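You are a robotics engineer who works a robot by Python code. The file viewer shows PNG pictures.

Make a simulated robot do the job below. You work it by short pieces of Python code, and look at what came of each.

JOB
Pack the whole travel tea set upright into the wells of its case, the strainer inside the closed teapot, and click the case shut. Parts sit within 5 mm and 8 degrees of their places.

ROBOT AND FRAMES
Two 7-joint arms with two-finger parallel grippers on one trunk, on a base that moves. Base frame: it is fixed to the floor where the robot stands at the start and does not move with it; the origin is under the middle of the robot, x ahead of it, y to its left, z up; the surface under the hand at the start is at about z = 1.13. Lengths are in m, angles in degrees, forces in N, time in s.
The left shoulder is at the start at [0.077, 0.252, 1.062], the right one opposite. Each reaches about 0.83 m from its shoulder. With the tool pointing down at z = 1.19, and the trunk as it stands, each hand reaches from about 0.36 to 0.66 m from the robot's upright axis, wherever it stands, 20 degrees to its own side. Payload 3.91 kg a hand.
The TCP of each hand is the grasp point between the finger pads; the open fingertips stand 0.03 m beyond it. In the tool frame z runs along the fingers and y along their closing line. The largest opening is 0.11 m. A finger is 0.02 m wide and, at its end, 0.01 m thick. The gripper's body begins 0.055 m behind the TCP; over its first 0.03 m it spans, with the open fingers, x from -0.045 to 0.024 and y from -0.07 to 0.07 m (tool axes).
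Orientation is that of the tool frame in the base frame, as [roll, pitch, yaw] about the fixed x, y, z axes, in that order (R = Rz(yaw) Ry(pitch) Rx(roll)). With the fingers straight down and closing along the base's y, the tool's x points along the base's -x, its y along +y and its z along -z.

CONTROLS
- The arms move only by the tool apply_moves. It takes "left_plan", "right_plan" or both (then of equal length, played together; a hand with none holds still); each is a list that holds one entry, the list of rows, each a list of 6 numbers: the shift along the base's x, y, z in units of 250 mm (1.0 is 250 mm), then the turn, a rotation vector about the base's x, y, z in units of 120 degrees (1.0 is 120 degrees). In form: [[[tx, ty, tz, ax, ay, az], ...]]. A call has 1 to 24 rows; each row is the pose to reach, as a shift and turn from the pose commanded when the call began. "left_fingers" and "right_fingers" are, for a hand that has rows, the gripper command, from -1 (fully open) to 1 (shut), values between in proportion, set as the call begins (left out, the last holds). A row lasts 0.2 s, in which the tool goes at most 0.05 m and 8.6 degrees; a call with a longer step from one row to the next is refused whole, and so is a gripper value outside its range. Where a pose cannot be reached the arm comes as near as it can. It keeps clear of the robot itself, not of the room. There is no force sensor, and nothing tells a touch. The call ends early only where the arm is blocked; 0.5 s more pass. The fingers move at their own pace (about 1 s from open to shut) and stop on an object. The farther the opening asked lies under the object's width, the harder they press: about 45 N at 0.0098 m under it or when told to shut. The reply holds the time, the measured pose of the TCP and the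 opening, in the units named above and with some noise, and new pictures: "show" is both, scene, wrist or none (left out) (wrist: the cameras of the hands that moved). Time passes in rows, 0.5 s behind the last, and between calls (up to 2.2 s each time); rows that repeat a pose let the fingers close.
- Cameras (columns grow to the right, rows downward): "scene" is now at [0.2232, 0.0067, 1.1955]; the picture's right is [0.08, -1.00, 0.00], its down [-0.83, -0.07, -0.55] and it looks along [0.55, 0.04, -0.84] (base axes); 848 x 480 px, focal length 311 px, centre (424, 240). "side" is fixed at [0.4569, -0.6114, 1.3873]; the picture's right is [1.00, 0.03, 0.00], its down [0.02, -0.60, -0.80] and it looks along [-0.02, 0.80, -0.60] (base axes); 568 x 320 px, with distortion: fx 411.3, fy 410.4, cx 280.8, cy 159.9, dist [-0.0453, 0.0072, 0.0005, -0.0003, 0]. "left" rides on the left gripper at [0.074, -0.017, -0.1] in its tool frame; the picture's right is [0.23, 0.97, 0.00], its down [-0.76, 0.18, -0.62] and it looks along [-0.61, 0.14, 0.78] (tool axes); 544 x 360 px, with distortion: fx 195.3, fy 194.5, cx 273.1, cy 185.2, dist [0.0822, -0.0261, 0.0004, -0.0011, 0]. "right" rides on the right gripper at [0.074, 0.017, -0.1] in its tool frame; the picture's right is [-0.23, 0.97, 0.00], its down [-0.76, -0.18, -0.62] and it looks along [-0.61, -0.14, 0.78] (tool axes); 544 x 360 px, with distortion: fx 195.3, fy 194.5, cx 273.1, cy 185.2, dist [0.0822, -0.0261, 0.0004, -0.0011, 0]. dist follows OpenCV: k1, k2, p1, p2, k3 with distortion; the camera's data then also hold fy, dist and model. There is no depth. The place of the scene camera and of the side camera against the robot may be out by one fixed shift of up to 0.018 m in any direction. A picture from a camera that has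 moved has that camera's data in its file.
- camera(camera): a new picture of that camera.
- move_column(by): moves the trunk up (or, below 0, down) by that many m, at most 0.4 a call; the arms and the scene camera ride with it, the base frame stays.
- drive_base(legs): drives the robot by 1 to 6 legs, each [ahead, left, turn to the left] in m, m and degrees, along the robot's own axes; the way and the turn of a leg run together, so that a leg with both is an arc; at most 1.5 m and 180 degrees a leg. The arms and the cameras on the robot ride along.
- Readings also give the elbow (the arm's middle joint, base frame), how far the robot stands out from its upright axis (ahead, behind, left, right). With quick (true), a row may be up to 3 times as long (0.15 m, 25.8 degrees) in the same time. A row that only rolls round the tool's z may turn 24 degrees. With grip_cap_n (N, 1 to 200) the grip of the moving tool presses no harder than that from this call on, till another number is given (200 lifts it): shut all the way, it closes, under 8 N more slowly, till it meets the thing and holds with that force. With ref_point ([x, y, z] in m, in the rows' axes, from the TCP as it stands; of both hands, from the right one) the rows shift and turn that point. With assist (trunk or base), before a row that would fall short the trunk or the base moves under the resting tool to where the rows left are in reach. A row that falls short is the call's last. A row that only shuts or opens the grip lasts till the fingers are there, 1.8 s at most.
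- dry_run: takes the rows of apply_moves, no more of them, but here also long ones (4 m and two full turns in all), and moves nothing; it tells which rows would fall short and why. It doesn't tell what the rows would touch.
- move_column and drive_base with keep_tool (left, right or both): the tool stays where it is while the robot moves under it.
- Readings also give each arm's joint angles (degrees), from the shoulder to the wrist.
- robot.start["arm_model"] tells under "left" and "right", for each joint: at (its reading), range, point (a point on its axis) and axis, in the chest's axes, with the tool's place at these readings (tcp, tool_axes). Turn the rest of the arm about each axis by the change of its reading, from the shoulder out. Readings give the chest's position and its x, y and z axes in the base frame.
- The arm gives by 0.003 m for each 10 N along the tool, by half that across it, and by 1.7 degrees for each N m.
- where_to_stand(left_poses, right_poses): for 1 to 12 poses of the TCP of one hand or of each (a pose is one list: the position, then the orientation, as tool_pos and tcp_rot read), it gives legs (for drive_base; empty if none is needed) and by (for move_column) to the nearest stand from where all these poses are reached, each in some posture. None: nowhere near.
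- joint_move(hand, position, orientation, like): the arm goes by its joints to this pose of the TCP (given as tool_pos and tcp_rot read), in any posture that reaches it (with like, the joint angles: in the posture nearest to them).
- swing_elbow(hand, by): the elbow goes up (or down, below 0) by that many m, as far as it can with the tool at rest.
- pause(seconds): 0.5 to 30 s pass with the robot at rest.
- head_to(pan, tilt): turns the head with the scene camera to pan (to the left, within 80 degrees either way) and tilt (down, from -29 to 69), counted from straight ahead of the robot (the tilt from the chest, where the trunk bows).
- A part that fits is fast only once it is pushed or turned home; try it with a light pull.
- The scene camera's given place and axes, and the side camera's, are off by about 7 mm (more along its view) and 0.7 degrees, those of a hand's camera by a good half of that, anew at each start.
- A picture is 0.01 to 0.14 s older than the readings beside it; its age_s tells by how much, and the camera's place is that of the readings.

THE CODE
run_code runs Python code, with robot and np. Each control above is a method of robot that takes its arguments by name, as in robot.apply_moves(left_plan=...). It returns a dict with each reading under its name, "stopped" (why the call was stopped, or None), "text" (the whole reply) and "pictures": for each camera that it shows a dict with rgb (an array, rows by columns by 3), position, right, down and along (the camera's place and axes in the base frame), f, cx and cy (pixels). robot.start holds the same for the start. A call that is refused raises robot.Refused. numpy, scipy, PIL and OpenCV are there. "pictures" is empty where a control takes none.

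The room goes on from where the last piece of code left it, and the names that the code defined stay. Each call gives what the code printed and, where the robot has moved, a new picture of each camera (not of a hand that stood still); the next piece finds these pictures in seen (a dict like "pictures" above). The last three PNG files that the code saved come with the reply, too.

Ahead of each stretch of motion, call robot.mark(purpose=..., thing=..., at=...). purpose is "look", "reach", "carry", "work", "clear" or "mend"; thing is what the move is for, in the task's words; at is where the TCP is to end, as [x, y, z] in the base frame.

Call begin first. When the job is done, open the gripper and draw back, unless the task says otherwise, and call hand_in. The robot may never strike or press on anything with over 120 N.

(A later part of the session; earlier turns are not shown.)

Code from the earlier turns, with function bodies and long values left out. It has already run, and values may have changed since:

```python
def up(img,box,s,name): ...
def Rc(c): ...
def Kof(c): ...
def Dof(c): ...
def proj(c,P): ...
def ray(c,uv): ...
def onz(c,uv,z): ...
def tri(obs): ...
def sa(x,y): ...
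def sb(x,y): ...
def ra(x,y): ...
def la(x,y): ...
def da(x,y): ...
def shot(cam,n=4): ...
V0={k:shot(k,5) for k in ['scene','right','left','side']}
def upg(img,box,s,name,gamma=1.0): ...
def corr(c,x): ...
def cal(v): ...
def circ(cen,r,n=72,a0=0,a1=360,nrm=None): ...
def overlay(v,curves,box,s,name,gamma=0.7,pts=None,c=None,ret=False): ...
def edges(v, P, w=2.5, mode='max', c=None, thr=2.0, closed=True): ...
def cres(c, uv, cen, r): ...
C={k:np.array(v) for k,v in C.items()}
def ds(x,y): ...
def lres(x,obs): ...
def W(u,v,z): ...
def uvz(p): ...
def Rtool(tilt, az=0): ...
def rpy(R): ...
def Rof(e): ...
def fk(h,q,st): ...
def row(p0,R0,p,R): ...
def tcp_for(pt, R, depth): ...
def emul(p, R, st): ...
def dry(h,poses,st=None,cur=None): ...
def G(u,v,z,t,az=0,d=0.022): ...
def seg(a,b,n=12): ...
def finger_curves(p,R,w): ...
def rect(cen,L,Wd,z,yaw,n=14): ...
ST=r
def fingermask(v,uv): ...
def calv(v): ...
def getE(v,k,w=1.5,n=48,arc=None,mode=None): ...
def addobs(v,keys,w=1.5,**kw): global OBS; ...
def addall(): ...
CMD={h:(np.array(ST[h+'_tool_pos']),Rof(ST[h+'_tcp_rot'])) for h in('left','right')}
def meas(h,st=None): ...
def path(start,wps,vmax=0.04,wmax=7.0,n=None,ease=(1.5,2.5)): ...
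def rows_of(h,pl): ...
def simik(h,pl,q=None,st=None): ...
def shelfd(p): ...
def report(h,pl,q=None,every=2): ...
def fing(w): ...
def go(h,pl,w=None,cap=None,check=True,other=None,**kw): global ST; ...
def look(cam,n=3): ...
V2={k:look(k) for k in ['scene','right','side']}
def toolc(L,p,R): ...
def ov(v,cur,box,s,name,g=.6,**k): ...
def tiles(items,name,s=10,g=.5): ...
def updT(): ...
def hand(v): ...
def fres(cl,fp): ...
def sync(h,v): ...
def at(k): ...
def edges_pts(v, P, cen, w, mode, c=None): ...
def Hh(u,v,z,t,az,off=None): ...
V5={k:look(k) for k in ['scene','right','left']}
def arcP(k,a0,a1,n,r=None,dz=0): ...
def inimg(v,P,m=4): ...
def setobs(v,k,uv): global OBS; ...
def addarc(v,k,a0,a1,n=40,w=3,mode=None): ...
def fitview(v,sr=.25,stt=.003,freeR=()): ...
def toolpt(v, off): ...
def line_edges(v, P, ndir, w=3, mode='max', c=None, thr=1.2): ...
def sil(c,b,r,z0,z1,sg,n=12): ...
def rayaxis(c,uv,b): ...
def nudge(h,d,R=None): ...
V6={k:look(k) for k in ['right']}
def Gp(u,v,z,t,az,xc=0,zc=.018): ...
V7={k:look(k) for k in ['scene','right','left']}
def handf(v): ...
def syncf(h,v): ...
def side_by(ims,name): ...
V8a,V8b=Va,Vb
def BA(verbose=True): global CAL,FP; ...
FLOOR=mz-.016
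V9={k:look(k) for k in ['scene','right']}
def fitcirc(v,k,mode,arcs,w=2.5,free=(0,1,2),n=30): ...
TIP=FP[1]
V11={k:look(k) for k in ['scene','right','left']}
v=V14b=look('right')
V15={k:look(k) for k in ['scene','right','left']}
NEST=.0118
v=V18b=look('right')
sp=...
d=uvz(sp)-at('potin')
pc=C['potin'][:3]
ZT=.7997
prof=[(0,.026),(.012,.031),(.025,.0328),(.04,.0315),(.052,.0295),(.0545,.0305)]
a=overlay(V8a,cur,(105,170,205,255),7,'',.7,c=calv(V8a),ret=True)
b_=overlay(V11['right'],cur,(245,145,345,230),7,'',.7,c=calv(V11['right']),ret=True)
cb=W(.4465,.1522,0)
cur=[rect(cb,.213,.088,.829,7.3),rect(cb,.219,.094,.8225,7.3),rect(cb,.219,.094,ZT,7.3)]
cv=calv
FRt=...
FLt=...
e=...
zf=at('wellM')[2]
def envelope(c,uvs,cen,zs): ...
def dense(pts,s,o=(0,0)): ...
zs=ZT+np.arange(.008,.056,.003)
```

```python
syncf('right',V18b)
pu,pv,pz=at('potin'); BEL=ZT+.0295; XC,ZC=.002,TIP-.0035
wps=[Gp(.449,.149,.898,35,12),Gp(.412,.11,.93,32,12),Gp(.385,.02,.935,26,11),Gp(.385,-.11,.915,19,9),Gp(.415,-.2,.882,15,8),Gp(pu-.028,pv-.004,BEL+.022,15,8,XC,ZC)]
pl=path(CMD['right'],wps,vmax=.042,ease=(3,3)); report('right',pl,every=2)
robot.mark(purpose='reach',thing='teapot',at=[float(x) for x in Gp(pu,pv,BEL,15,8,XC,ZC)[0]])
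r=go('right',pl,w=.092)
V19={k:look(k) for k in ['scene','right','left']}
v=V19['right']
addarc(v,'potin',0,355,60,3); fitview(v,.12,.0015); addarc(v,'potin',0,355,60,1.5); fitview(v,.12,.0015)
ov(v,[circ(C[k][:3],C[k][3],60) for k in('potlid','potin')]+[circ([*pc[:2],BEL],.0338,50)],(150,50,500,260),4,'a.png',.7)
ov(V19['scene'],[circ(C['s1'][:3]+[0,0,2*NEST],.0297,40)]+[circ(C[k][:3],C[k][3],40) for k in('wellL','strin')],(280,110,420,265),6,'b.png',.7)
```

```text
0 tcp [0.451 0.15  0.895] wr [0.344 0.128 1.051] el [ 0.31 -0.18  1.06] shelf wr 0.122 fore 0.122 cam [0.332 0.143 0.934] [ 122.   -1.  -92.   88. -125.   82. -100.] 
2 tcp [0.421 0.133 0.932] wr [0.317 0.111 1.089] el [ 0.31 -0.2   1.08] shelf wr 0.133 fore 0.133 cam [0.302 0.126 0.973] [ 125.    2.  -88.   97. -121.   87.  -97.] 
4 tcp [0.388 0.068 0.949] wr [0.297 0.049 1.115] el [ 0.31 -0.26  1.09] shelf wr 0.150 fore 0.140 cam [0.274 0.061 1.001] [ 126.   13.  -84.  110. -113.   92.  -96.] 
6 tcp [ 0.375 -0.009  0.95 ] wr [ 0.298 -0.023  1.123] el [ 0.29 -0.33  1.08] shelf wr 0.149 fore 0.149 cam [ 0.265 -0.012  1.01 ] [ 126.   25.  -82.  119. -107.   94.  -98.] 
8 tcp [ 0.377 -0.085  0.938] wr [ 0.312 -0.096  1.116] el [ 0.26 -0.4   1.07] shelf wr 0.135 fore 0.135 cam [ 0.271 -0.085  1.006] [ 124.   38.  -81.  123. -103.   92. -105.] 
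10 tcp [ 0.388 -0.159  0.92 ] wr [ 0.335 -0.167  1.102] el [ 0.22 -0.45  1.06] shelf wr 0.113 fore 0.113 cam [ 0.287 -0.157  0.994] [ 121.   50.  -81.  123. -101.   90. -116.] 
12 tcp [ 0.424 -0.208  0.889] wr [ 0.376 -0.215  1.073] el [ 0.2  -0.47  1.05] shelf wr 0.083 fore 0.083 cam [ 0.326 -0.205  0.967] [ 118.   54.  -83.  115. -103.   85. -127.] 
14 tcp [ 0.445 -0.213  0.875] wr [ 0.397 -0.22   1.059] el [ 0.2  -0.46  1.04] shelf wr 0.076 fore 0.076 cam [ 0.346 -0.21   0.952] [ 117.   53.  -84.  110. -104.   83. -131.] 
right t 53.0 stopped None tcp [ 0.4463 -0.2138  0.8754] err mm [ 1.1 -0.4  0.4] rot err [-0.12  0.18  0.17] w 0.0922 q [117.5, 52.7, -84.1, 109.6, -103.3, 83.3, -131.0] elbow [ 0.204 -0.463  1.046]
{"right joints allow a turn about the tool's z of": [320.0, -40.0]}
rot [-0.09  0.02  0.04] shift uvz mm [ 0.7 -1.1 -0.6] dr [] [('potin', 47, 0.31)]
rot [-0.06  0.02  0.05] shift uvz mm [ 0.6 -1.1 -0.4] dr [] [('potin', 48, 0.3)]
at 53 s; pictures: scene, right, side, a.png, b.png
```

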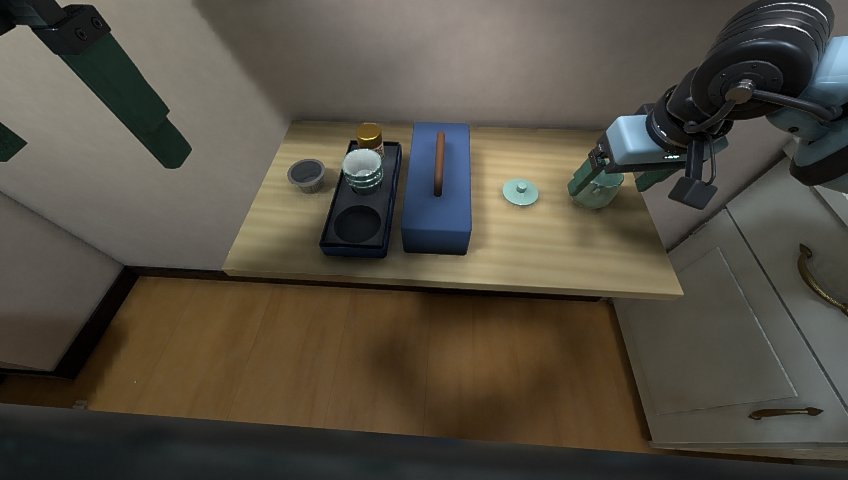

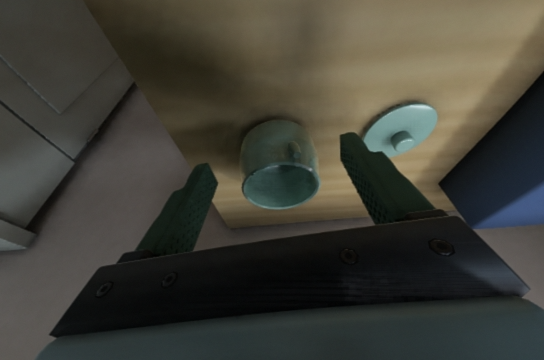

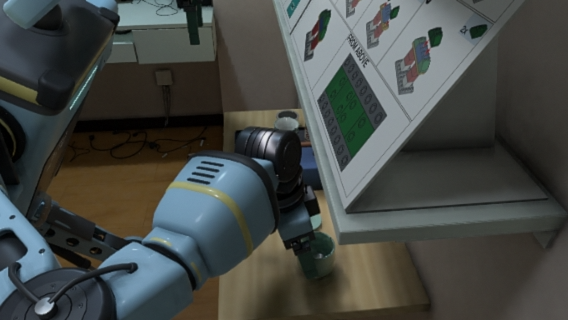

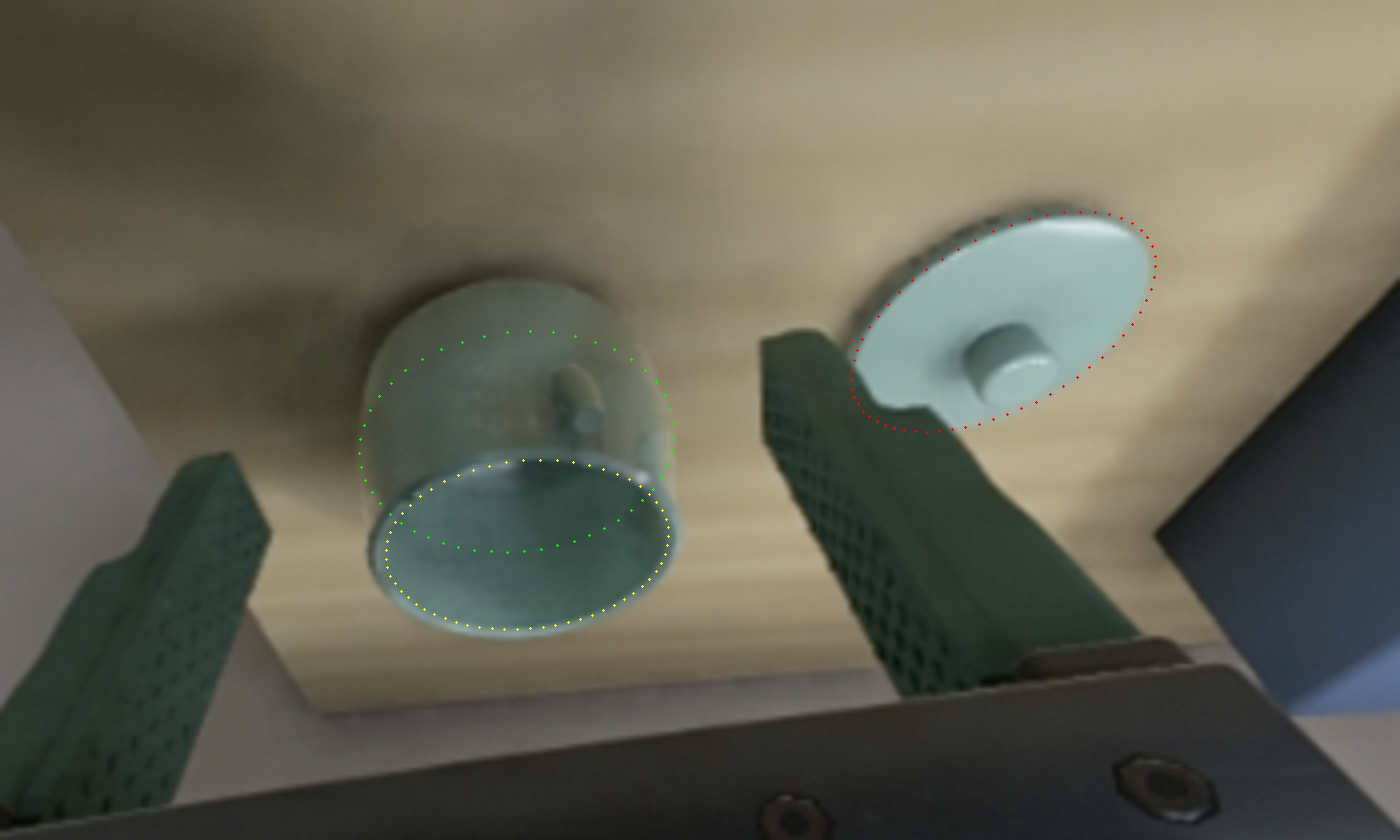

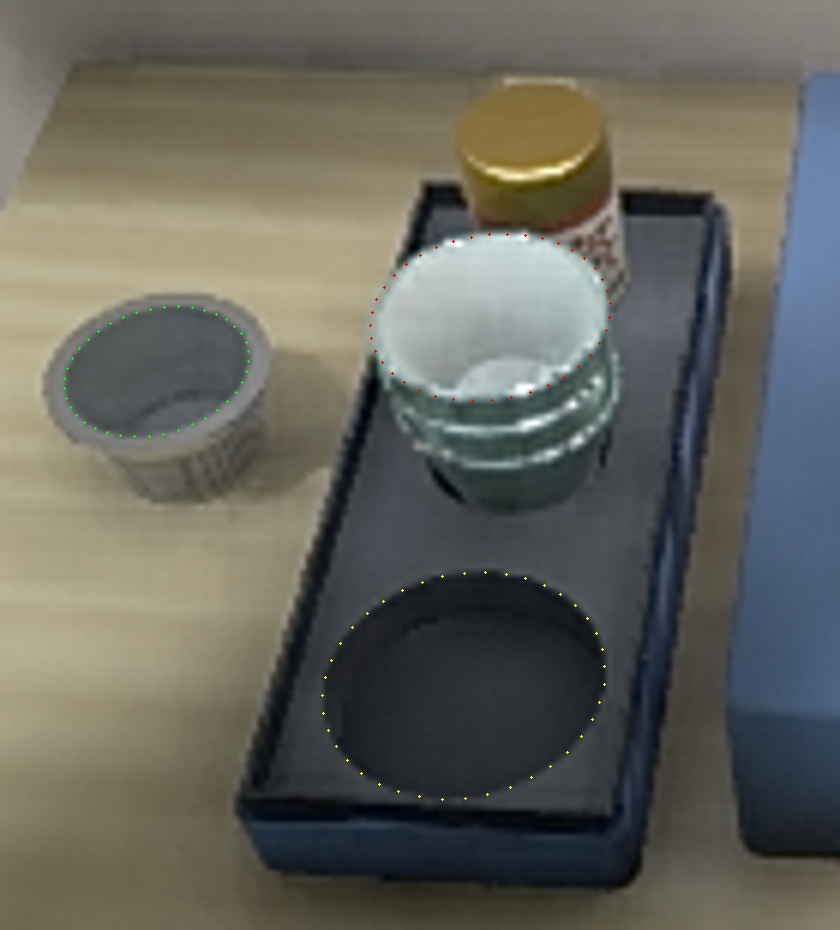

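```python
v=V19['right']; addarc(v,'potlid',-60,110,30,2); fitview(v,.12,.0015)
syncf('right',v)
pl=path(CMD['right'],[Gp(pu-.012,pv-.0015,BEL+.008,15,8,XC,ZC),Gp(pu,pv,BEL,15,8,XC,ZC)],vmax=.015,ease=(1,1.5))
r=go('right',pl)
v=V20a=look('right'); v['d']=V19['right']['d'].copy()
addarc(v,'potin',0,355,60,3.5); addarc(v,'potlid',-60,110,30,3.5); fitview(v,.12,.0015)
addarc(v,'potin',0,355,60,1.5); addarc(v,'potlid',-60,110,30,1.5); fitview(v,.12,.0015)
p,R=handf(v); loc=R.T@(W(pu,pv,BEL)-p); cz_=(p+R@[.0095,0,TIP])[2]-ZT; print('belly centre in tool',loc,'tip margin',TIP-loc[2],'corner height',cz_)
if abs(loc[1])<.002 and .0232<cz_<.027:
    r=go('right',[CMD['right']],w=0,cap=20,check=False)
V20b=look('right'); V20b['d']=V20a['d'].copy()
side_by([overlay(q,[circ(pc,C['potin'][3],40),circ([*pc[:2],BEL],.0338,40),circ([*pc[:2],ZT],.026,30)],(190,90,360,245),4.5,'',.7,c=calv(q),ret=True) for q in(V20a,V20b)],'a.png')
```

```text
rot [0.   0.09 0.07] shift uvz mm [ 0.2 -1.3  0.1] dr [] [('potin', 48, 0.25), ('potlid', 13, 0.1)]
right t 54.1 stopped None tcp [ 0.4742 -0.2102  0.8545] err mm [ 1.  -0.7  1.5] rot err [-0.08 -0.11 -0.23] w 0.0922 q [115.6, 49.2, -84.8, 103.2, -105.3, 80.7, -133.2] elbow [ 0.217 -0.446  1.035]
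{"right joints allow a turn about the tool's z of": [310.0, -40.0]}
rot [0.24 0.1  0.04] shift uvz mm [ 1.3 -1.3  0.7] dr [] [('potin', 53, 0.34), ('potlid', 20, 0.07)]
rot [0.25 0.09 0.01] shift uvz mm [ 1.2 -1.4  1. ] dr [] [('potin', 50, 0.34), ('potlid', 20, 0.09)]
belly centre in tool [ 0.0021 -0.      0.0253] tip margin 0.0023461839190705505 corner height 0.025346854489746717
right t 56.1 stopped None tcp [ 0.4741 -0.2102  0.8546] err mm [ 0.9 -0.8  1.6] rot err [-0.08 -0.11 -0.13] w 0.0638 q [115.5, 49.2, -84.8, 103.2, -105.4, 80.7, -133.2] elbow [ 0.217 -0.446  1.035]
{"right joints allow a turn about the tool's z of": [310.0, -40.0]}
at 56 s; pictures: scene, right, side, a.png
```

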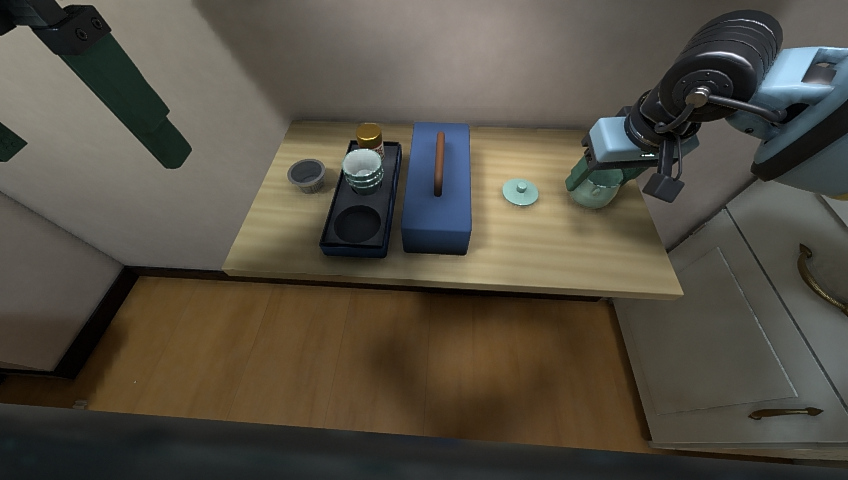

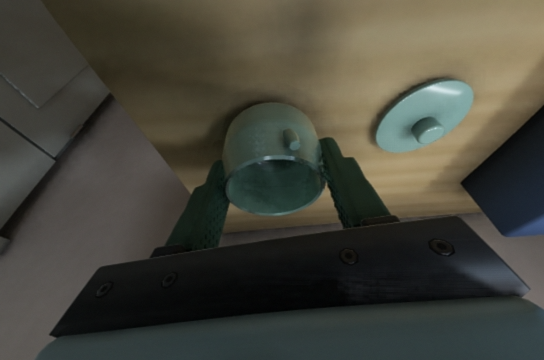

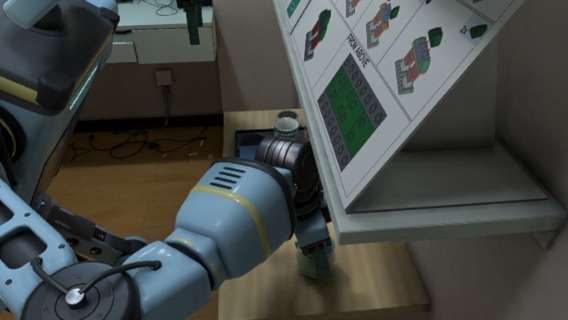

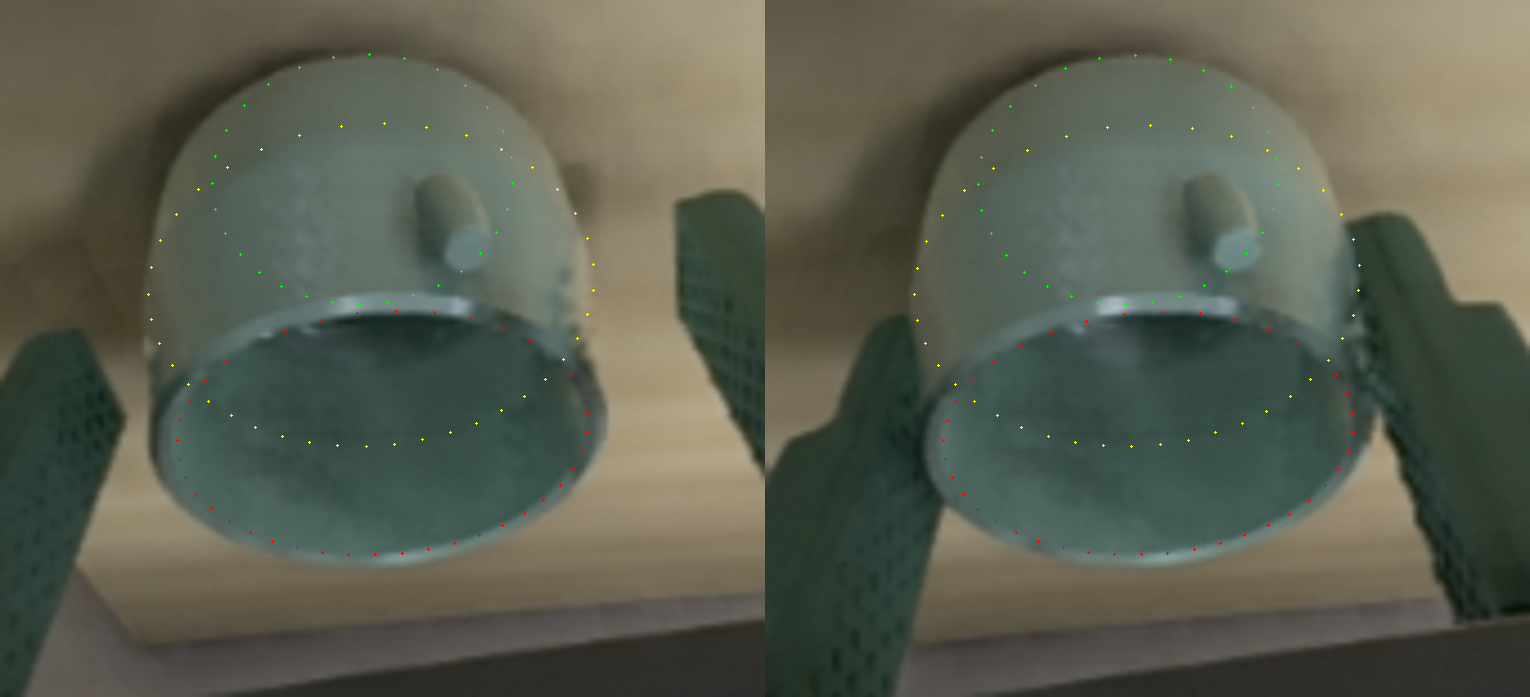

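```python
syncf('right',V20a); p,R=CMD['right']; OFF=R.T@(W(pu,pv,ZT)-p); OFF[1]=0; POTH=pz-ZT; print(OFF,POTH)
lu,lv,lz=at('wellL')
wps=[Hh(.471,-.209,ZT+.010,15,8),Hh(.425,-.20,ZT+.035,15,8),Hh(.385,-.13,.875,15,8),Hh(.372,-.04,.902,15,8),Hh(.371,.04,.905,15,8),Hh(.374,.12,.885,15,8),Hh(lu-.003,lv-.002,.85,15,8),Hh(lu,lv,.832,15,8)]
pl=path(CMD['right'],wps,vmax=.034,ease=(4,4)); report('right',pl,every=2)
robot.mark(purpose='carry',thing='teapot',at=[float(x) for x in Hh(lu,lv,FLOOR,15,8)[0]])
r=go('right',pl)
V21={k:look(k) for k in ['scene','right','left']}
v=V21['right']
addarc(v,'wellL',100,260,50,4); addarc(v,'strin',0,355,60,3); fitview(v,.15,.002)
addarc(v,'wellL',100,260,50,2); addarc(v,'strin',0,355,60,1.5); fitview(v,.15,.002)
b=toolpt(v,OFF); print('bottom',uvz(b)-at('wellL'))
ov(v,[circ(b+[0,0,POTH],C['potin'][3],40),circ(b,.026,40)]+[circ(C[k][:3],C[k][3],72) for k in('wellL','strin')],(170,30,450,240),5,'a.png',.55)
```

```text
[0.0097 0.     0.0538] 0.05593360857001384
0 tcp [ 0.471 -0.21   0.858] wr [ 0.423 -0.216  1.041] el [ 0.22 -0.45  1.04] shelf wr 0.079 fore 0.079 cam [ 0.373 -0.206  0.935] [ 116.   49.  -85.  104. -105.   81. -133.] 
2 tcp [ 0.446 -0.206  0.877] wr [ 0.398 -0.213  1.06 ] el [ 0.21 -0.46  1.04] shelf wr 0.075 fore 0.075 cam [ 0.347 -0.203  0.954] [ 117.   52.  -84.  110. -104.   84. -130.] 
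4 tcp [ 0.401 -0.183  0.905] wr [ 0.352 -0.19   1.089] el [ 0.21 -0.46  1.06] shelf wr 0.098 fore 0.098 cam [ 0.302 -0.18   0.983] [ 120.   52.  -82.  120. -101.   88. -121.] 
6 tcp [ 0.38  -0.128  0.931] wr [ 0.331 -0.135  1.114] el [ 0.24 -0.43  1.07] shelf wr 0.116 fore 0.116 cam [ 0.281 -0.125  1.008] [ 123.   44.  -81.  122.  -98.   93. -111.] 
8 tcp [ 0.37  -0.068  0.952] wr [ 0.321 -0.075  1.135] el [ 0.27 -0.38  1.08] shelf wr 0.126 fore 0.126 cam [ 0.271 -0.065  1.029] [ 126.   34.  -80.  119.  -96.   96. -103.] 
10 tcp [ 0.366 -0.004  0.958] wr [ 0.318 -0.011  1.142] el [ 0.3  -0.32  1.09] shelf wr 0.129 fore 0.129 cam [ 0.267 -0.001  1.036] [127.  22. -81. 113. -96.  97. -98.] 
12 tcp [0.367 0.06  0.958] wr [0.318 0.053 1.141] el [ 0.31 -0.25  1.1 ] shelf wr 0.129 fore 0.129 cam [0.268 0.063 1.035] [128.  11. -82. 105. -97.  96. -96.] 
14 tcp [0.37  0.121 0.938] wr [0.321 0.115 1.122] el [ 0.31 -0.19  1.09] shelf wr 0.126 fore 0.126 cam [0.271 0.125 1.016] [ 127.    1.  -84.   95. -100.   94.  -95.] 
16 tcp [0.378 0.15  0.902] wr [0.33  0.143 1.086] el [ 0.31 -0.16  1.07] shelf wr 0.121 fore 0.121 cam [0.28  0.153 0.98 ] [ 124.   -4.  -87.   88. -103.   91.  -96.] 
18 tcp [0.381 0.152 0.886] wr [0.332 0.145 1.07 ] el [ 0.31 -0.16  1.06] shelf wr 0.124 fore 0.124 cam [0.282 0.155 0.964] [ 123.   -4.  -89.   88. -105.   90.  -97.] 
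right t 60.2 stopped None tcp [0.3807 0.1515 0.8869] err mm [-0.3 -0.1  0.4] rot err [-0.04 -0.41 -0.13] w 0.0637 q [121.5, -3.8, -88.6, 87.7, -105.9, 89.9, -96.5] elbow [ 0.311 -0.163  1.062]
{"right joints allow a turn about the tool's z of": [280.0, -70.0]}
rot [-0.01  0.01  0.01] shift uvz mm [ 0.9  0.1 -0.4] dr [] [('wellL', 49, 0.18)]
rot [-0.01  0.01  0.01] shift uvz mm [ 0.9  0.2 -0.4] dr [] [('wellL', 49, 0.2)]
bottom [0.0004 0.001  0.0087]
at 60 s; pictures: scene, right, side, a.png
```

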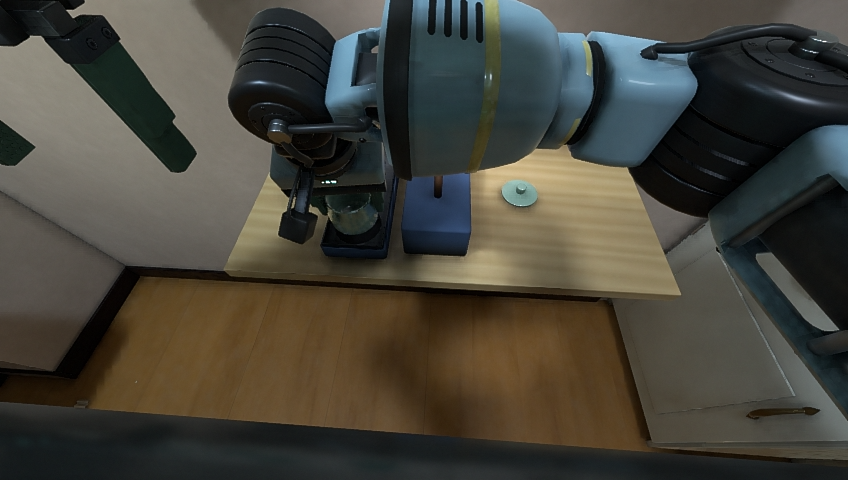

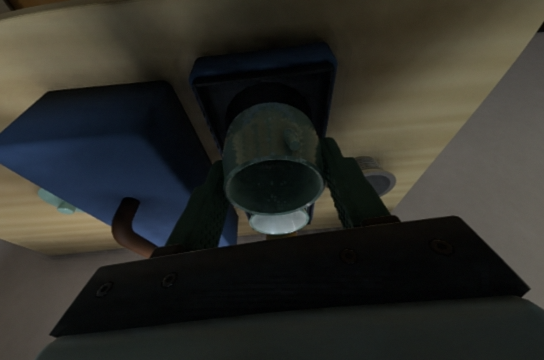

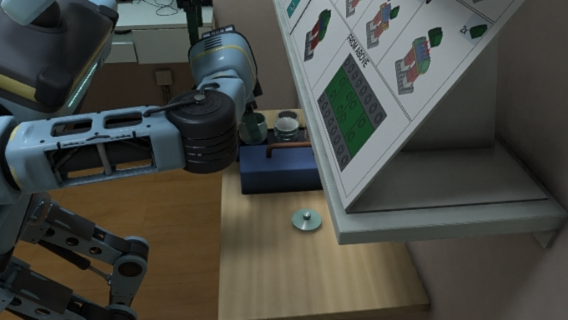

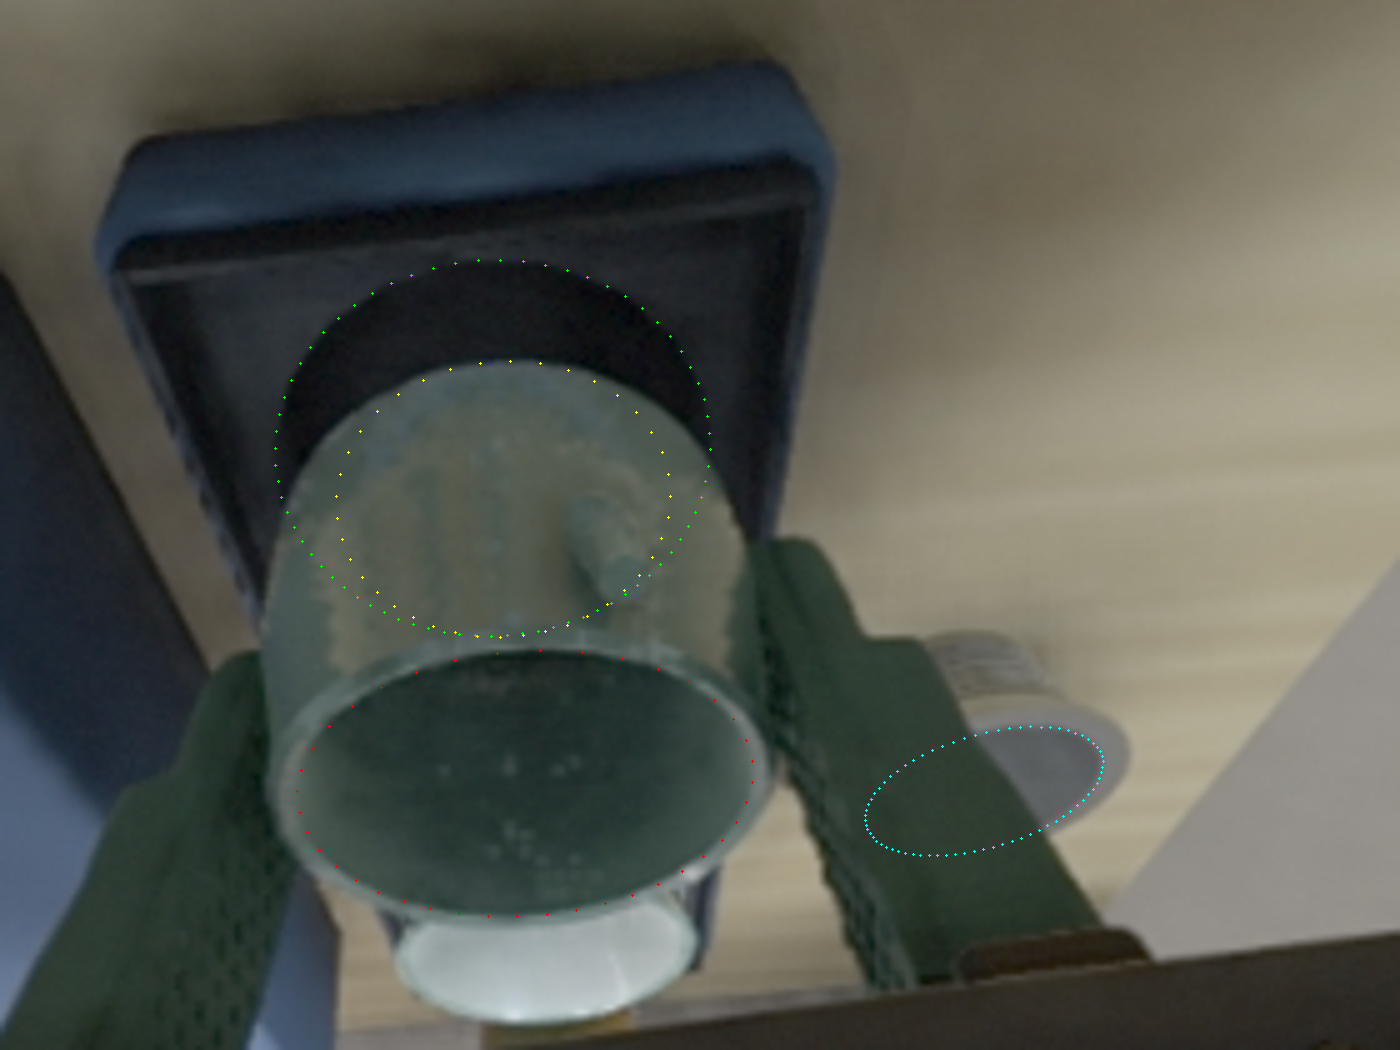

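```python
d=np.r_[lu,lv,FLOOR+.0004]-uvz(b); d[1]+=.0003; print(d)
pl=path(CMD['right'],[nudge('right',(d[0],d[1],-.008)),nudge('right',d)],vmax=.01,ease=(1,2))
r=go('right',pl)
v=V22a=look('right'); v['d']=V21['right']['d'].copy()
addarc(v,'wellL',140,220,30,3); fitview(v,.1,.001); e=uvz(toolpt(v,OFF))-np.r_[lu,lv,FLOOR]; print('bottom from seat',e)
if abs(e[0])<.003 and abs(e[1])<.003 and e[2]<.003:
    robot.mark(purpose='clear',thing='teapot',at=[float(x) for x in CMD['right'][0]])
    r=go('right',[CMD['right']],w=.082,check=False)
v=V22b=look('right'); v['d']=V22a['d'].copy()
side_by([overlay(q,[circ(W(lu,lv,FLOOR+POTH),C['potin'][3],40),circ(C['wellL'][:3],C['wellL'][3],40)],(170,70,370,245),3.8,'',.55,c=calv(q),ret=True) for q in(V22a,V22b)],'a.png')
```

```text
[-0.0004 -0.0007 -0.0243]
right t 61.3 stopped None tcp [0.381  0.1502 0.864 ] err mm [ 0.4 -0.6  1.9] rot err [-0.14 -0.42 -0.15] w 0.0637 q [119.6, -3.6, -90.5, 87.9, -107.8, 88.1, -95.9] elbow [ 0.31  -0.165  1.052]
{"right joints allow a turn about the tool's z of": [280.0, -70.0]}
rot [-0.01 -0.02 -0.  ] shift uvz mm [ 0.1 -1.4  0.4] dr [] [('wellL', 20, 0.31)]
bottom from seat [-0.0007 -0.0019  0.0012]
right t 61.8 stopped None tcp [0.381  0.1503 0.8643] err mm [ 0.4 -0.5  2.2] rot err [-0.12 -0.52 -0.15] w 0.0817 q [119.6, -3.6, -90.5, 87.9, -107.8, 88.1, -95.9] elbow [ 0.31  -0.165  1.052]
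{"right joints allow a turn about the tool's z of": [280.0, -70.0]}
at 62 s; pictures: scene, right, side, a.png
```

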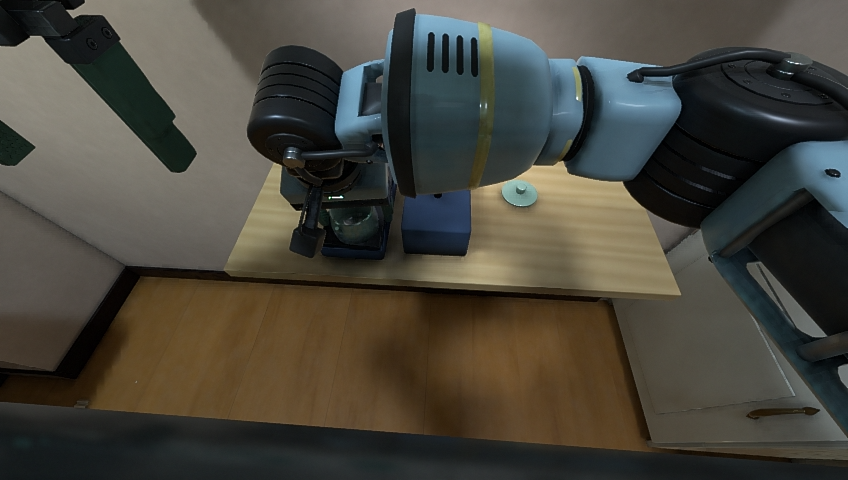

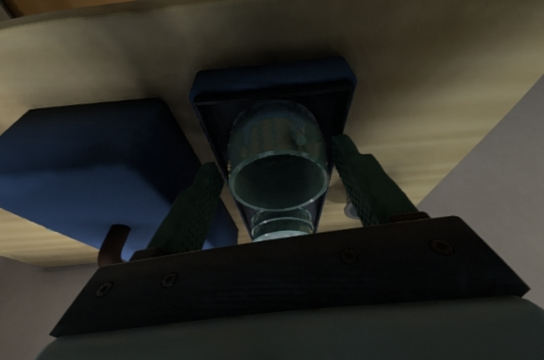

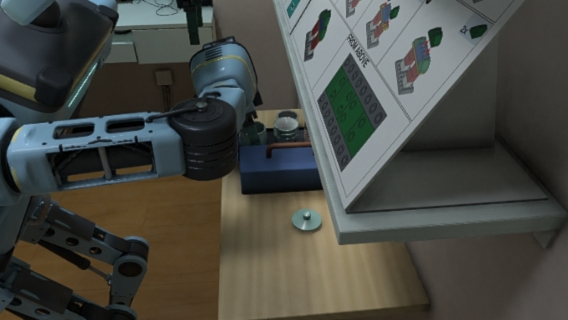

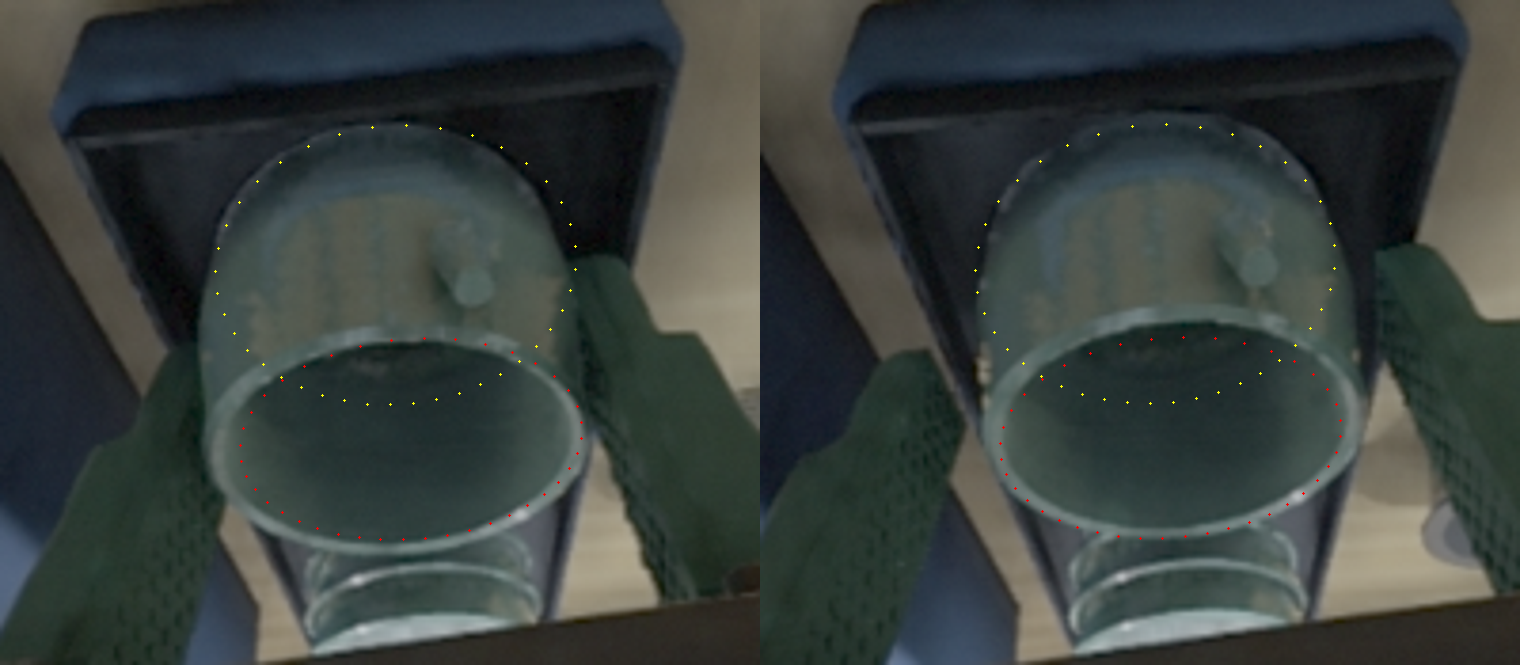

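```python
print(ST['text'])
Vl=look('left'); CMD['left']=meas('left')
tu,tv,tz=at('strainer')
for t,az in((20,-10),(25,-15),(30,-15)):
    wl=[Gp(.36,.275,.96,t*.6,az*.6),Gp(tu-.03,tv+.006,tz+.03,t,az),Gp(tu,tv,tz,t,az),Gp(.43,.23,.885,t,az),Gp(lu,lv,.905,t,az),Gp(lu,lv,.868,t,az)]
    pll=path(CMD['left'],wl,vmax=.04); print(t,az); report('left',pll,every=2); print(robot.dry_run(left_plan=[rows_of('left',pll)])['text'])
```

```text
t: 61.8
left_tool_pos: [0.2325, 0.3007, 1.0788]
left_tcp_rot: [-179.9, 0.0, -172.6]
left_width: 0.11
left_joint angles: [10.6, 132.9, 50.0, 124.0, 133.6, -83.3, 58.0]
left_elbow: [0.0195, 0.5253, 1.2841]
right_tool_pos: [0.3588, 0.1975, 0.8643]
right_tcp_rot: [-179.8, 15.5, -164.8]
right_width: 0.0817
right_joint angles: [119.6, -3.6, -90.5, 87.9, -107.8, 88.1, -95.9]
right_elbow: [0.3282, -0.1242, 1.052]
right joints allow a turn about the tool's z of: [280.0, -70.0]
trunk travel left (down, up): [-0.325, 0.189]
robot x, y, heading: [-0.1033, 0.0219, 7.4]
stands out: [0.508, 0.311, 0.557, 0.31]
chest position: [-0.0422, 0.0326, 1.0755]
chest axes: [[0.8401, 0.1087, -0.5313], [-0.1284, 0.9917, 0.0], [0.527, 0.0682, 0.8472]]
head pan, tilt: [4.6, 56.6]
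20 -10
0 tcp [0.277 0.27  1.069] wr [0.273 0.271 1.259] el [0.09 0.52 1.28] shelf wr 0.174 fore 0.174 cam [0.201 0.254 1.167] [  9. 133.  49. 124. 131. -81.  57.] 
2 tcp [0.327 0.277 1.012] wr [0.299 0.279 1.2  ] el [0.12 0.52 1.26] shelf wr 0.148 fore 0.148 cam [0.238 0.266 1.1  ] [  2. 133.  45. 125. 117. -70.  56.] 
4 tcp [0.378 0.272 0.952] wr [0.33  0.278 1.136] el [0.16 0.51 1.25] shelf wr 0.117 fore 0.117 cam [0.28  0.268 1.03 ] [ -7. 136.  42. 123. 103. -58.  57.] 
6 tcp [0.429 0.262 0.892] wr [0.366 0.273 1.071] el [0.2  0.49 1.22] shelf wr 0.093 fore 0.093 cam [0.324 0.263 0.962] [-18. 141.  40. 117.  90. -47.  60.] 
8 tcp [0.461 0.249 0.861] wr [0.397 0.26  1.04 ] el [0.23 0.46 1.2 ] shelf wr 0.091 fore 0.089 cam [0.356 0.25  0.93 ] [-25. 146.  41. 109.  89. -44.  60.] 
10 tcp [0.412 0.216 0.909] wr [0.348 0.227 1.087] el [0.21 0.46 1.24] shelf wr 0.103 fore 0.103 cam [0.307 0.217 0.977] [-17. 146.  43. 119.  91. -48.  68.] 
12 tcp [0.379 0.153 0.917] wr [0.319 0.177 1.098] el [0.23 0.45 1.21] shelf wr 0.129 fore 0.129 cam [0.274 0.155 0.985] [-25. 147.  59. 123.  87. -60.  80.] ERR0.014
14 tcp [0.379 0.153 0.885] wr [0.317 0.169 1.064] el [0.25 0.45 1.18] shelf wr 0.140 fore 0.140 cam [0.274 0.155 0.954] [-33. 147.  62. 123.  79. -63.  82.] ERR0.005
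left hand would fall short: row 11, 12, 13, 14, 15 (row 11: the arm would meet the other arm; short by 0.01 m and 0.0 degrees; the last pose is in reach with the trunk moved by 0.15 m; with assist the robot looks for a place from which the rows are in reach)
25 -15
0 tcp [0.277 0.27  1.069] wr [0.272 0.271 1.259] el [0.09 0.52 1.28] shelf wr 0.175 fore 0.175 cam [0.2   0.255 1.167] [  9. 133.  49. 125. 131. -81.  57.] 
2 tcp [0.326 0.277 1.012] wr [0.292 0.281 1.198] el [0.11 0.53 1.26] shelf wr 0.155 fore 0.155 cam [0.234 0.27  1.096] [  3. 131.  45. 127. 114. -69.  55.] 
4 tcp [0.377 0.272 0.951] wr [0.318 0.284 1.132] el [0.15 0.52 1.24] shelf wr 0.129 fore 0.129 cam [0.274 0.275 1.023] [ -7. 134.  41. 126.  98. -56.  57.] 
6 tcp [0.428 0.263 0.892] wr [0.351 0.283 1.064] el [0.19 0.5  1.21] shelf wr 0.109 fore 0.109 cam [0.318 0.274 0.952] [-18. 138.  39. 120.  82. -44.  61.] 
8 tcp [0.46  0.25  0.861] wr [0.382 0.271 1.033] el [0.22 0.48 1.2 ] shelf wr 0.105 fore 0.104 cam [0.35  0.262 0.92 ] [-25. 143.  40. 113.  80. -41.  61.] 
10 tcp [0.411 0.217 0.908] wr [0.333 0.237 1.08 ] el [0.2  0.47 1.23] shelf wr 0.119 fore 0.119 cam [0.301 0.228 0.967] [-17. 143.  43. 123.  82. -46.  69.] 
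12 tcp [0.378 0.154 0.916] wr [0.303 0.183 1.09 ] el [0.23 0.45 1.22] shelf wr 0.146 fore 0.146 cam [0.268 0.166 0.975] [-22. 147.  55. 127.  80. -55.  81.] ERR0.010
14 tcp [0.378 0.154 0.884] wr [0.301 0.177 1.057] el [0.24 0.45 1.19] shelf wr 0.157 fore 0.157 cam [0.268 0.166 0.944] [-30. 147.  57. 127.  72. -57.  84.] ERR0.003
left hand would fall short: row 11, 12, 13, 14, 15 (row 11: the arm would meet the other arm; short by 0.007 m and 0.0 degrees; the last pose is in reach with the trunk moved by 0.15 m; with assist the robot looks for a place from which the rows are in reach)
30 -15
0 tcp [0.277 0.27  1.069] wr [0.27  0.271 1.259] el [0.09 0.52 1.28] shelf wr 0.177 fore 0.177 cam [0.199 0.255 1.166] [ 10. 132.  49. 125. 131. -81.  57.] 
2 tcp [0.326 0.277 1.011] wr [0.284 0.282 1.197] el [0.11 0.53 1.26] shelf wr 0.163 fore 0.163 cam [0.23  0.271 1.093] [  3. 131.  45. 129. 112. -68.  56.] 
4 tcp [0.376 0.273 0.951] wr [0.306 0.286 1.127] el [0.14 0.52 1.24] shelf wr 0.141 fore 0.141 cam [0.269 0.276 1.016] [ -6. 132.  40. 128.  92. -54.  61.] 
6 tcp [0.427 0.263 0.891] wr [0.336 0.287 1.056] el [0.19 0.51 1.21] shelf wr 0.126 fore 0.126 cam [0.312 0.276 0.941] [-18. 136.  39. 123.  72. -43.  69.] 
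8 tcp [0.459 0.25  0.86 ] wr [0.367 0.275 1.025] el [0.22 0.49 1.19] shelf wr 0.121 fore 0.121 cam [0.344 0.263 0.91 ] [-25. 141.  40. 116.  69. -39.  70.] 
10 tcp [0.409 0.217 0.907] wr [0.317 0.242 1.072] el [0.2  0.48 1.23] shelf wr 0.137 fore 0.137 cam [0.295 0.23  0.957] [-17. 141.  43. 127.  72. -46.  77.] 
12 tcp [0.377 0.155 0.915] wr [0.287 0.184 1.081] el [0.22 0.45 1.22] shelf wr 0.164 fore 0.164 cam [0.262 0.168 0.965] [-22. 147.  54. 130.  71. -54.  88.] ERR0.007
14 tcp [0.377 0.155 0.884] wr [0.286 0.181 1.048] el [0.24 0.45 1.19] shelf wr 0.175 fore 0.174 cam [0.262 0.168 0.933] [-29. 147.  55. 130.  64. -57.  91.] 
left hand would fall short: row 11, 12, 13, 14, 15 (row 11: the arm would meet the other arm; short by 0.007 m and 0.0 degrees; the last pose is in reach with the trunk moved by 0.15 m; with assist the robot looks for a place from which the rows are in reach)
at 62 s; pictures: scene, side
```

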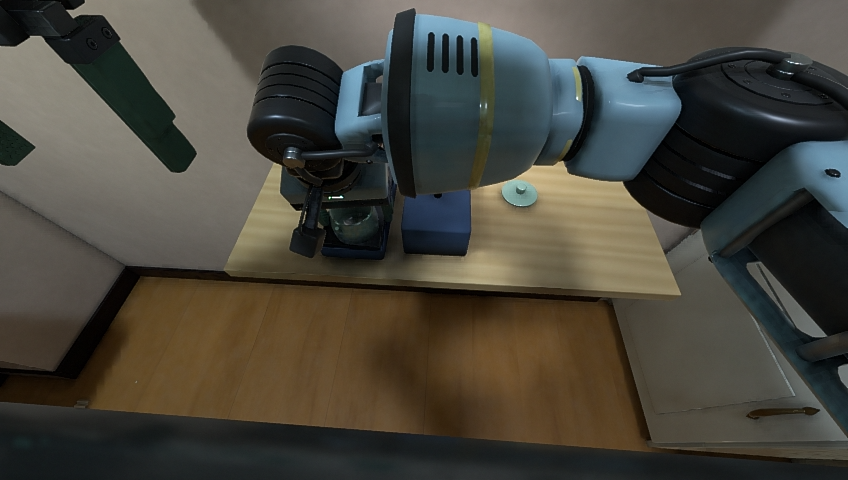

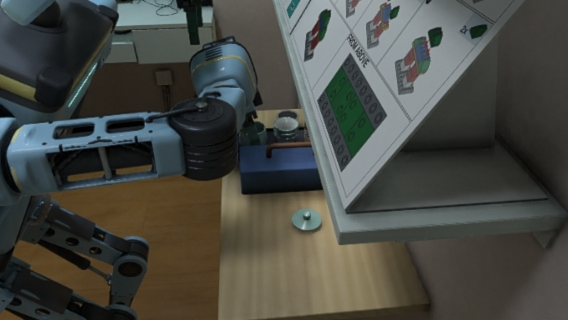

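```python
syncf('right',V22b)
g0=uvz(CMD['right'][0]+CMD['right'][1]@[XC,0,ZC]); print(g0)
for t,az in((20,25),(22,35),(25,30),(28,35)):
    wl=[Gp(g0[0],g0[1],g0[2]+.02,15,8,XC,ZC),Gp(.392,.165,.886,16,12,XC,ZC),Gp(.425,.225,.884,(t+16)/2,az*.8,XC,ZC),Gp(tu-.014,tv-.004,tz+.026,t,az,XC,ZC),Gp(tu,tv,tz,t,az,XC,ZC),Gp(.46,.245,.865,t,az,XC,ZC),Gp(.42,.215,.905,t,az,XC,ZC),Gp(lu,lv,.905,t,az,XC,ZC),Gp(lu,lv,.87,t,az,XC,ZC)]
    pll=path(CMD['right'],wl,vmax=.03); print(t,az); report('right',pll,every=3); print(robot.dry_run(right_plan=[rows_of('right',pll)])['text'])
```

```text
[0.3844 0.1504 0.8387]
20 25
0 tcp [0.38  0.15  0.872] wr [0.331 0.143 1.056] el [ 0.31 -0.16  1.05] shelf wr 0.131 fore 0.131 cam [0.281 0.153 0.95 ] [ 120.   -3.  -90.   88. -107.   89.  -96.] 
3 tcp [0.406 0.203 0.909] wr [0.352 0.186 1.09 ] el [ 0.3  -0.12  1.07] shelf wr 0.098 fore 0.098 cam [0.305 0.189 0.982] [ 124.  -12.  -87.   74. -105.   86. -112.] 
6 tcp [0.464 0.247 0.871] wr [0.405 0.22  1.05 ] el [ 0.28 -0.06  1.05] shelf wr 0.078 fore 0.078 cam [0.363 0.219 0.94 ] [ 120.  -22.  -89.   48. -107.   76. -132.] 
9 tcp [0.436 0.231 0.912] wr [0.377 0.204 1.091] el [ 0.29 -0.09  1.08] shelf wr 0.074 fore 0.074 cam [0.335 0.203 0.981] [ 124.  -16.  -87.   63. -106.   81. -125.] 
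12 tcp [0.387 0.165 0.928] wr [0.328 0.137 1.107] el [ 0.31 -0.17  1.08] shelf wr 0.119 fore 0.119 cam [0.286 0.136 0.997] [ 125.   -2.  -86.   90. -106.   86. -113.] 
15 tcp [0.38  0.15  0.893] wr [0.321 0.122 1.072] el [ 0.31 -0.19  1.07] shelf wr 0.134 fore 0.134 cam [0.279 0.121 0.962] [ 122.    0.  -89.   94. -109.   84. -110.] 
right hand would fall short: row 5, 6, 7, 8, 9, 10 (row 5: the arm would meet the robot's body; short by 0.013 m and 2.0 degrees; another posture of the arm reaches the last pose; with assist the robot looks for a place from which the rows are in reach)
22 35
0 tcp [0.38  0.15  0.872] wr [0.331 0.143 1.056] el [ 0.31 -0.16  1.05] shelf wr 0.131 fore 0.131 cam [0.281 0.153 0.95 ] [ 120.   -3.  -90.   88. -107.   89.  -96.] 
3 tcp [0.405 0.201 0.909] wr [0.352 0.179 1.09 ] el [ 0.3  -0.13  1.07] shelf wr 0.099 fore 0.099 cam [0.305 0.179 0.982] [ 123.  -10.  -87.   76. -105.   85. -116.] 
6 tcp [0.463 0.246 0.872] wr [0.405 0.205 1.048] el [ 0.28 -0.08  1.05] shelf wr 0.080 fore 0.080 cam [0.367 0.199 0.937] [ 119.  -19.  -89.   54. -107.   73. -140.] 
9 tcp [0.436 0.23  0.911] wr [0.378 0.19  1.088] el [ 0.3  -0.11  1.07] shelf wr 0.074 fore 0.074 cam [0.34  0.183 0.976] [ 123.  -13.  -87.   67. -106.   78. -134.] 
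12 tcp [0.387 0.164 0.928] wr [0.329 0.123 1.104] el [ 0.31 -0.18  1.08] shelf wr 0.119 fore 0.119 cam [0.29  0.117 0.993] [ 124.    0.  -86.   92. -106.   82. -122.] 
15 tcp [0.38  0.148 0.893] wr [0.321 0.107 1.069] el [ 0.31 -0.2   1.06] shelf wr 0.134 fore 0.134 cam [0.283 0.101 0.958] [ 121.    3.  -89.   97. -110.   80. -120.] 
right hand would fall short: row 6, 7, 8, 9 (row 6: the arm would meet the robot's body; short by 0.025 m and 4.0 degrees; another posture of the arm reaches the last pose; with assist the robot looks for a place from which the rows are in reach)
25 30
0 tcp [0.38  0.15  0.872] wr [0.331 0.143 1.056] el [ 0.31 -0.16  1.05] shelf wr 0.131 fore 0.131 cam [0.281 0.153 0.95 ] [ 120.   -3.  -90.   88. -107.   89.  -96.] 
3 tcp [0.406 0.202 0.909] wr [0.349 0.182 1.089] el [ 0.3  -0.12  1.07] shelf wr 0.102 fore 0.102 cam [0.304 0.184 0.98 ] [ 124.  -11.  -87.   76. -106.   85. -113.] 
6 tcp [0.463 0.246 0.87 ] wr [0.393 0.206 1.042] el [ 0.29 -0.08  1.05] shelf wr 0.091 fore 0.091 cam [0.36  0.206 0.929] [ 119.  -18.  -90.   57. -111.   72. -132.] 
9 tcp [0.434 0.23  0.912] wr [0.365 0.19  1.084] el [ 0.3  -0.11  1.07] shelf wr 0.088 fore 0.088 cam [0.331 0.19  0.971] [ 123.  -13.  -88.   70. -110.   77. -125.] 
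12 tcp [0.385 0.163 0.928] wr [0.316 0.123 1.1  ] el [ 0.31 -0.19  1.08] shelf wr 0.132 fore 0.132 cam [0.282 0.123 0.987] [ 125.    0.  -87.   95. -110.   82. -114.] 
15 tcp [0.378 0.148 0.893] wr [0.309 0.108 1.065] el [ 0.31 -0.2   1.06] shelf wr 0.147 fore 0.143 cam [0.275 0.108 0.952] [ 122.    3.  -90.   99. -113.   80. -112.] 
right hand would fall short: row 6, 7, 8, 9 (row 6: the arm would meet the robot's body; short by 0.01 m and 2.0 degrees; another posture of the arm reaches the last pose; with assist the robot looks for a place from which the rows are in reach)
28 35
0 tcp [0.38  0.15  0.872] wr [0.331 0.143 1.055] el [ 0.31 -0.16  1.05] shelf wr 0.131 fore 0.131 cam [0.281 0.153 0.949] [ 120.   -3.  -90.   88. -107.   89.  -96.] 
3 tcp [0.402 0.195 0.909] wr [0.345 0.173 1.089] el [ 0.3  -0.13  1.07] shelf wr 0.106 fore 0.106 cam [0.3   0.175 0.98 ] [ 124.   -9.  -87.   79. -106.   85. -112.] 
6 tcp [0.453 0.242 0.883] wr [0.38  0.191 1.051] el [ 0.3  -0.11  1.05] shelf wr 0.093 fore 0.093 cam [0.351 0.192 0.937] [ 120.  -14.  -90.   66. -113.   70. -132.] 
9 tcp [0.446 0.236 0.896] wr [0.373 0.185 1.064] el [ 0.3  -0.11  1.06] shelf wr 0.091 fore 0.091 cam [0.344 0.186 0.95 ] [ 121.  -12.  -89.   69. -112.   72. -130.] 
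12 tcp [0.396 0.184 0.927] wr [0.323 0.133 1.095] el [ 0.31 -0.17  1.08] shelf wr 0.125 fore 0.125 cam [0.295 0.134 0.981] [ 124.   -2.  -87.   91. -112.   78. -120.] 
15 tcp [0.378 0.147 0.898] wr [0.305 0.096 1.066] el [ 0.31 -0.21  1.06] shelf wr 0.151 fore 0.143 cam [0.276 0.096 0.951] [ 122.    5.  -90.  102. -115.   78. -115.] 
16 tcp [0.378 0.147 0.892] wr [0.305 0.096 1.06 ] el [ 0.31 -0.21  1.06] shelf wr 0.153 fore 0.144 cam [0.276 0.096 0.946] [ 122.    5.  -90.  102. -116.   77. -115.] 
every row is in reach
at 62 s; pictures: scene, side
```

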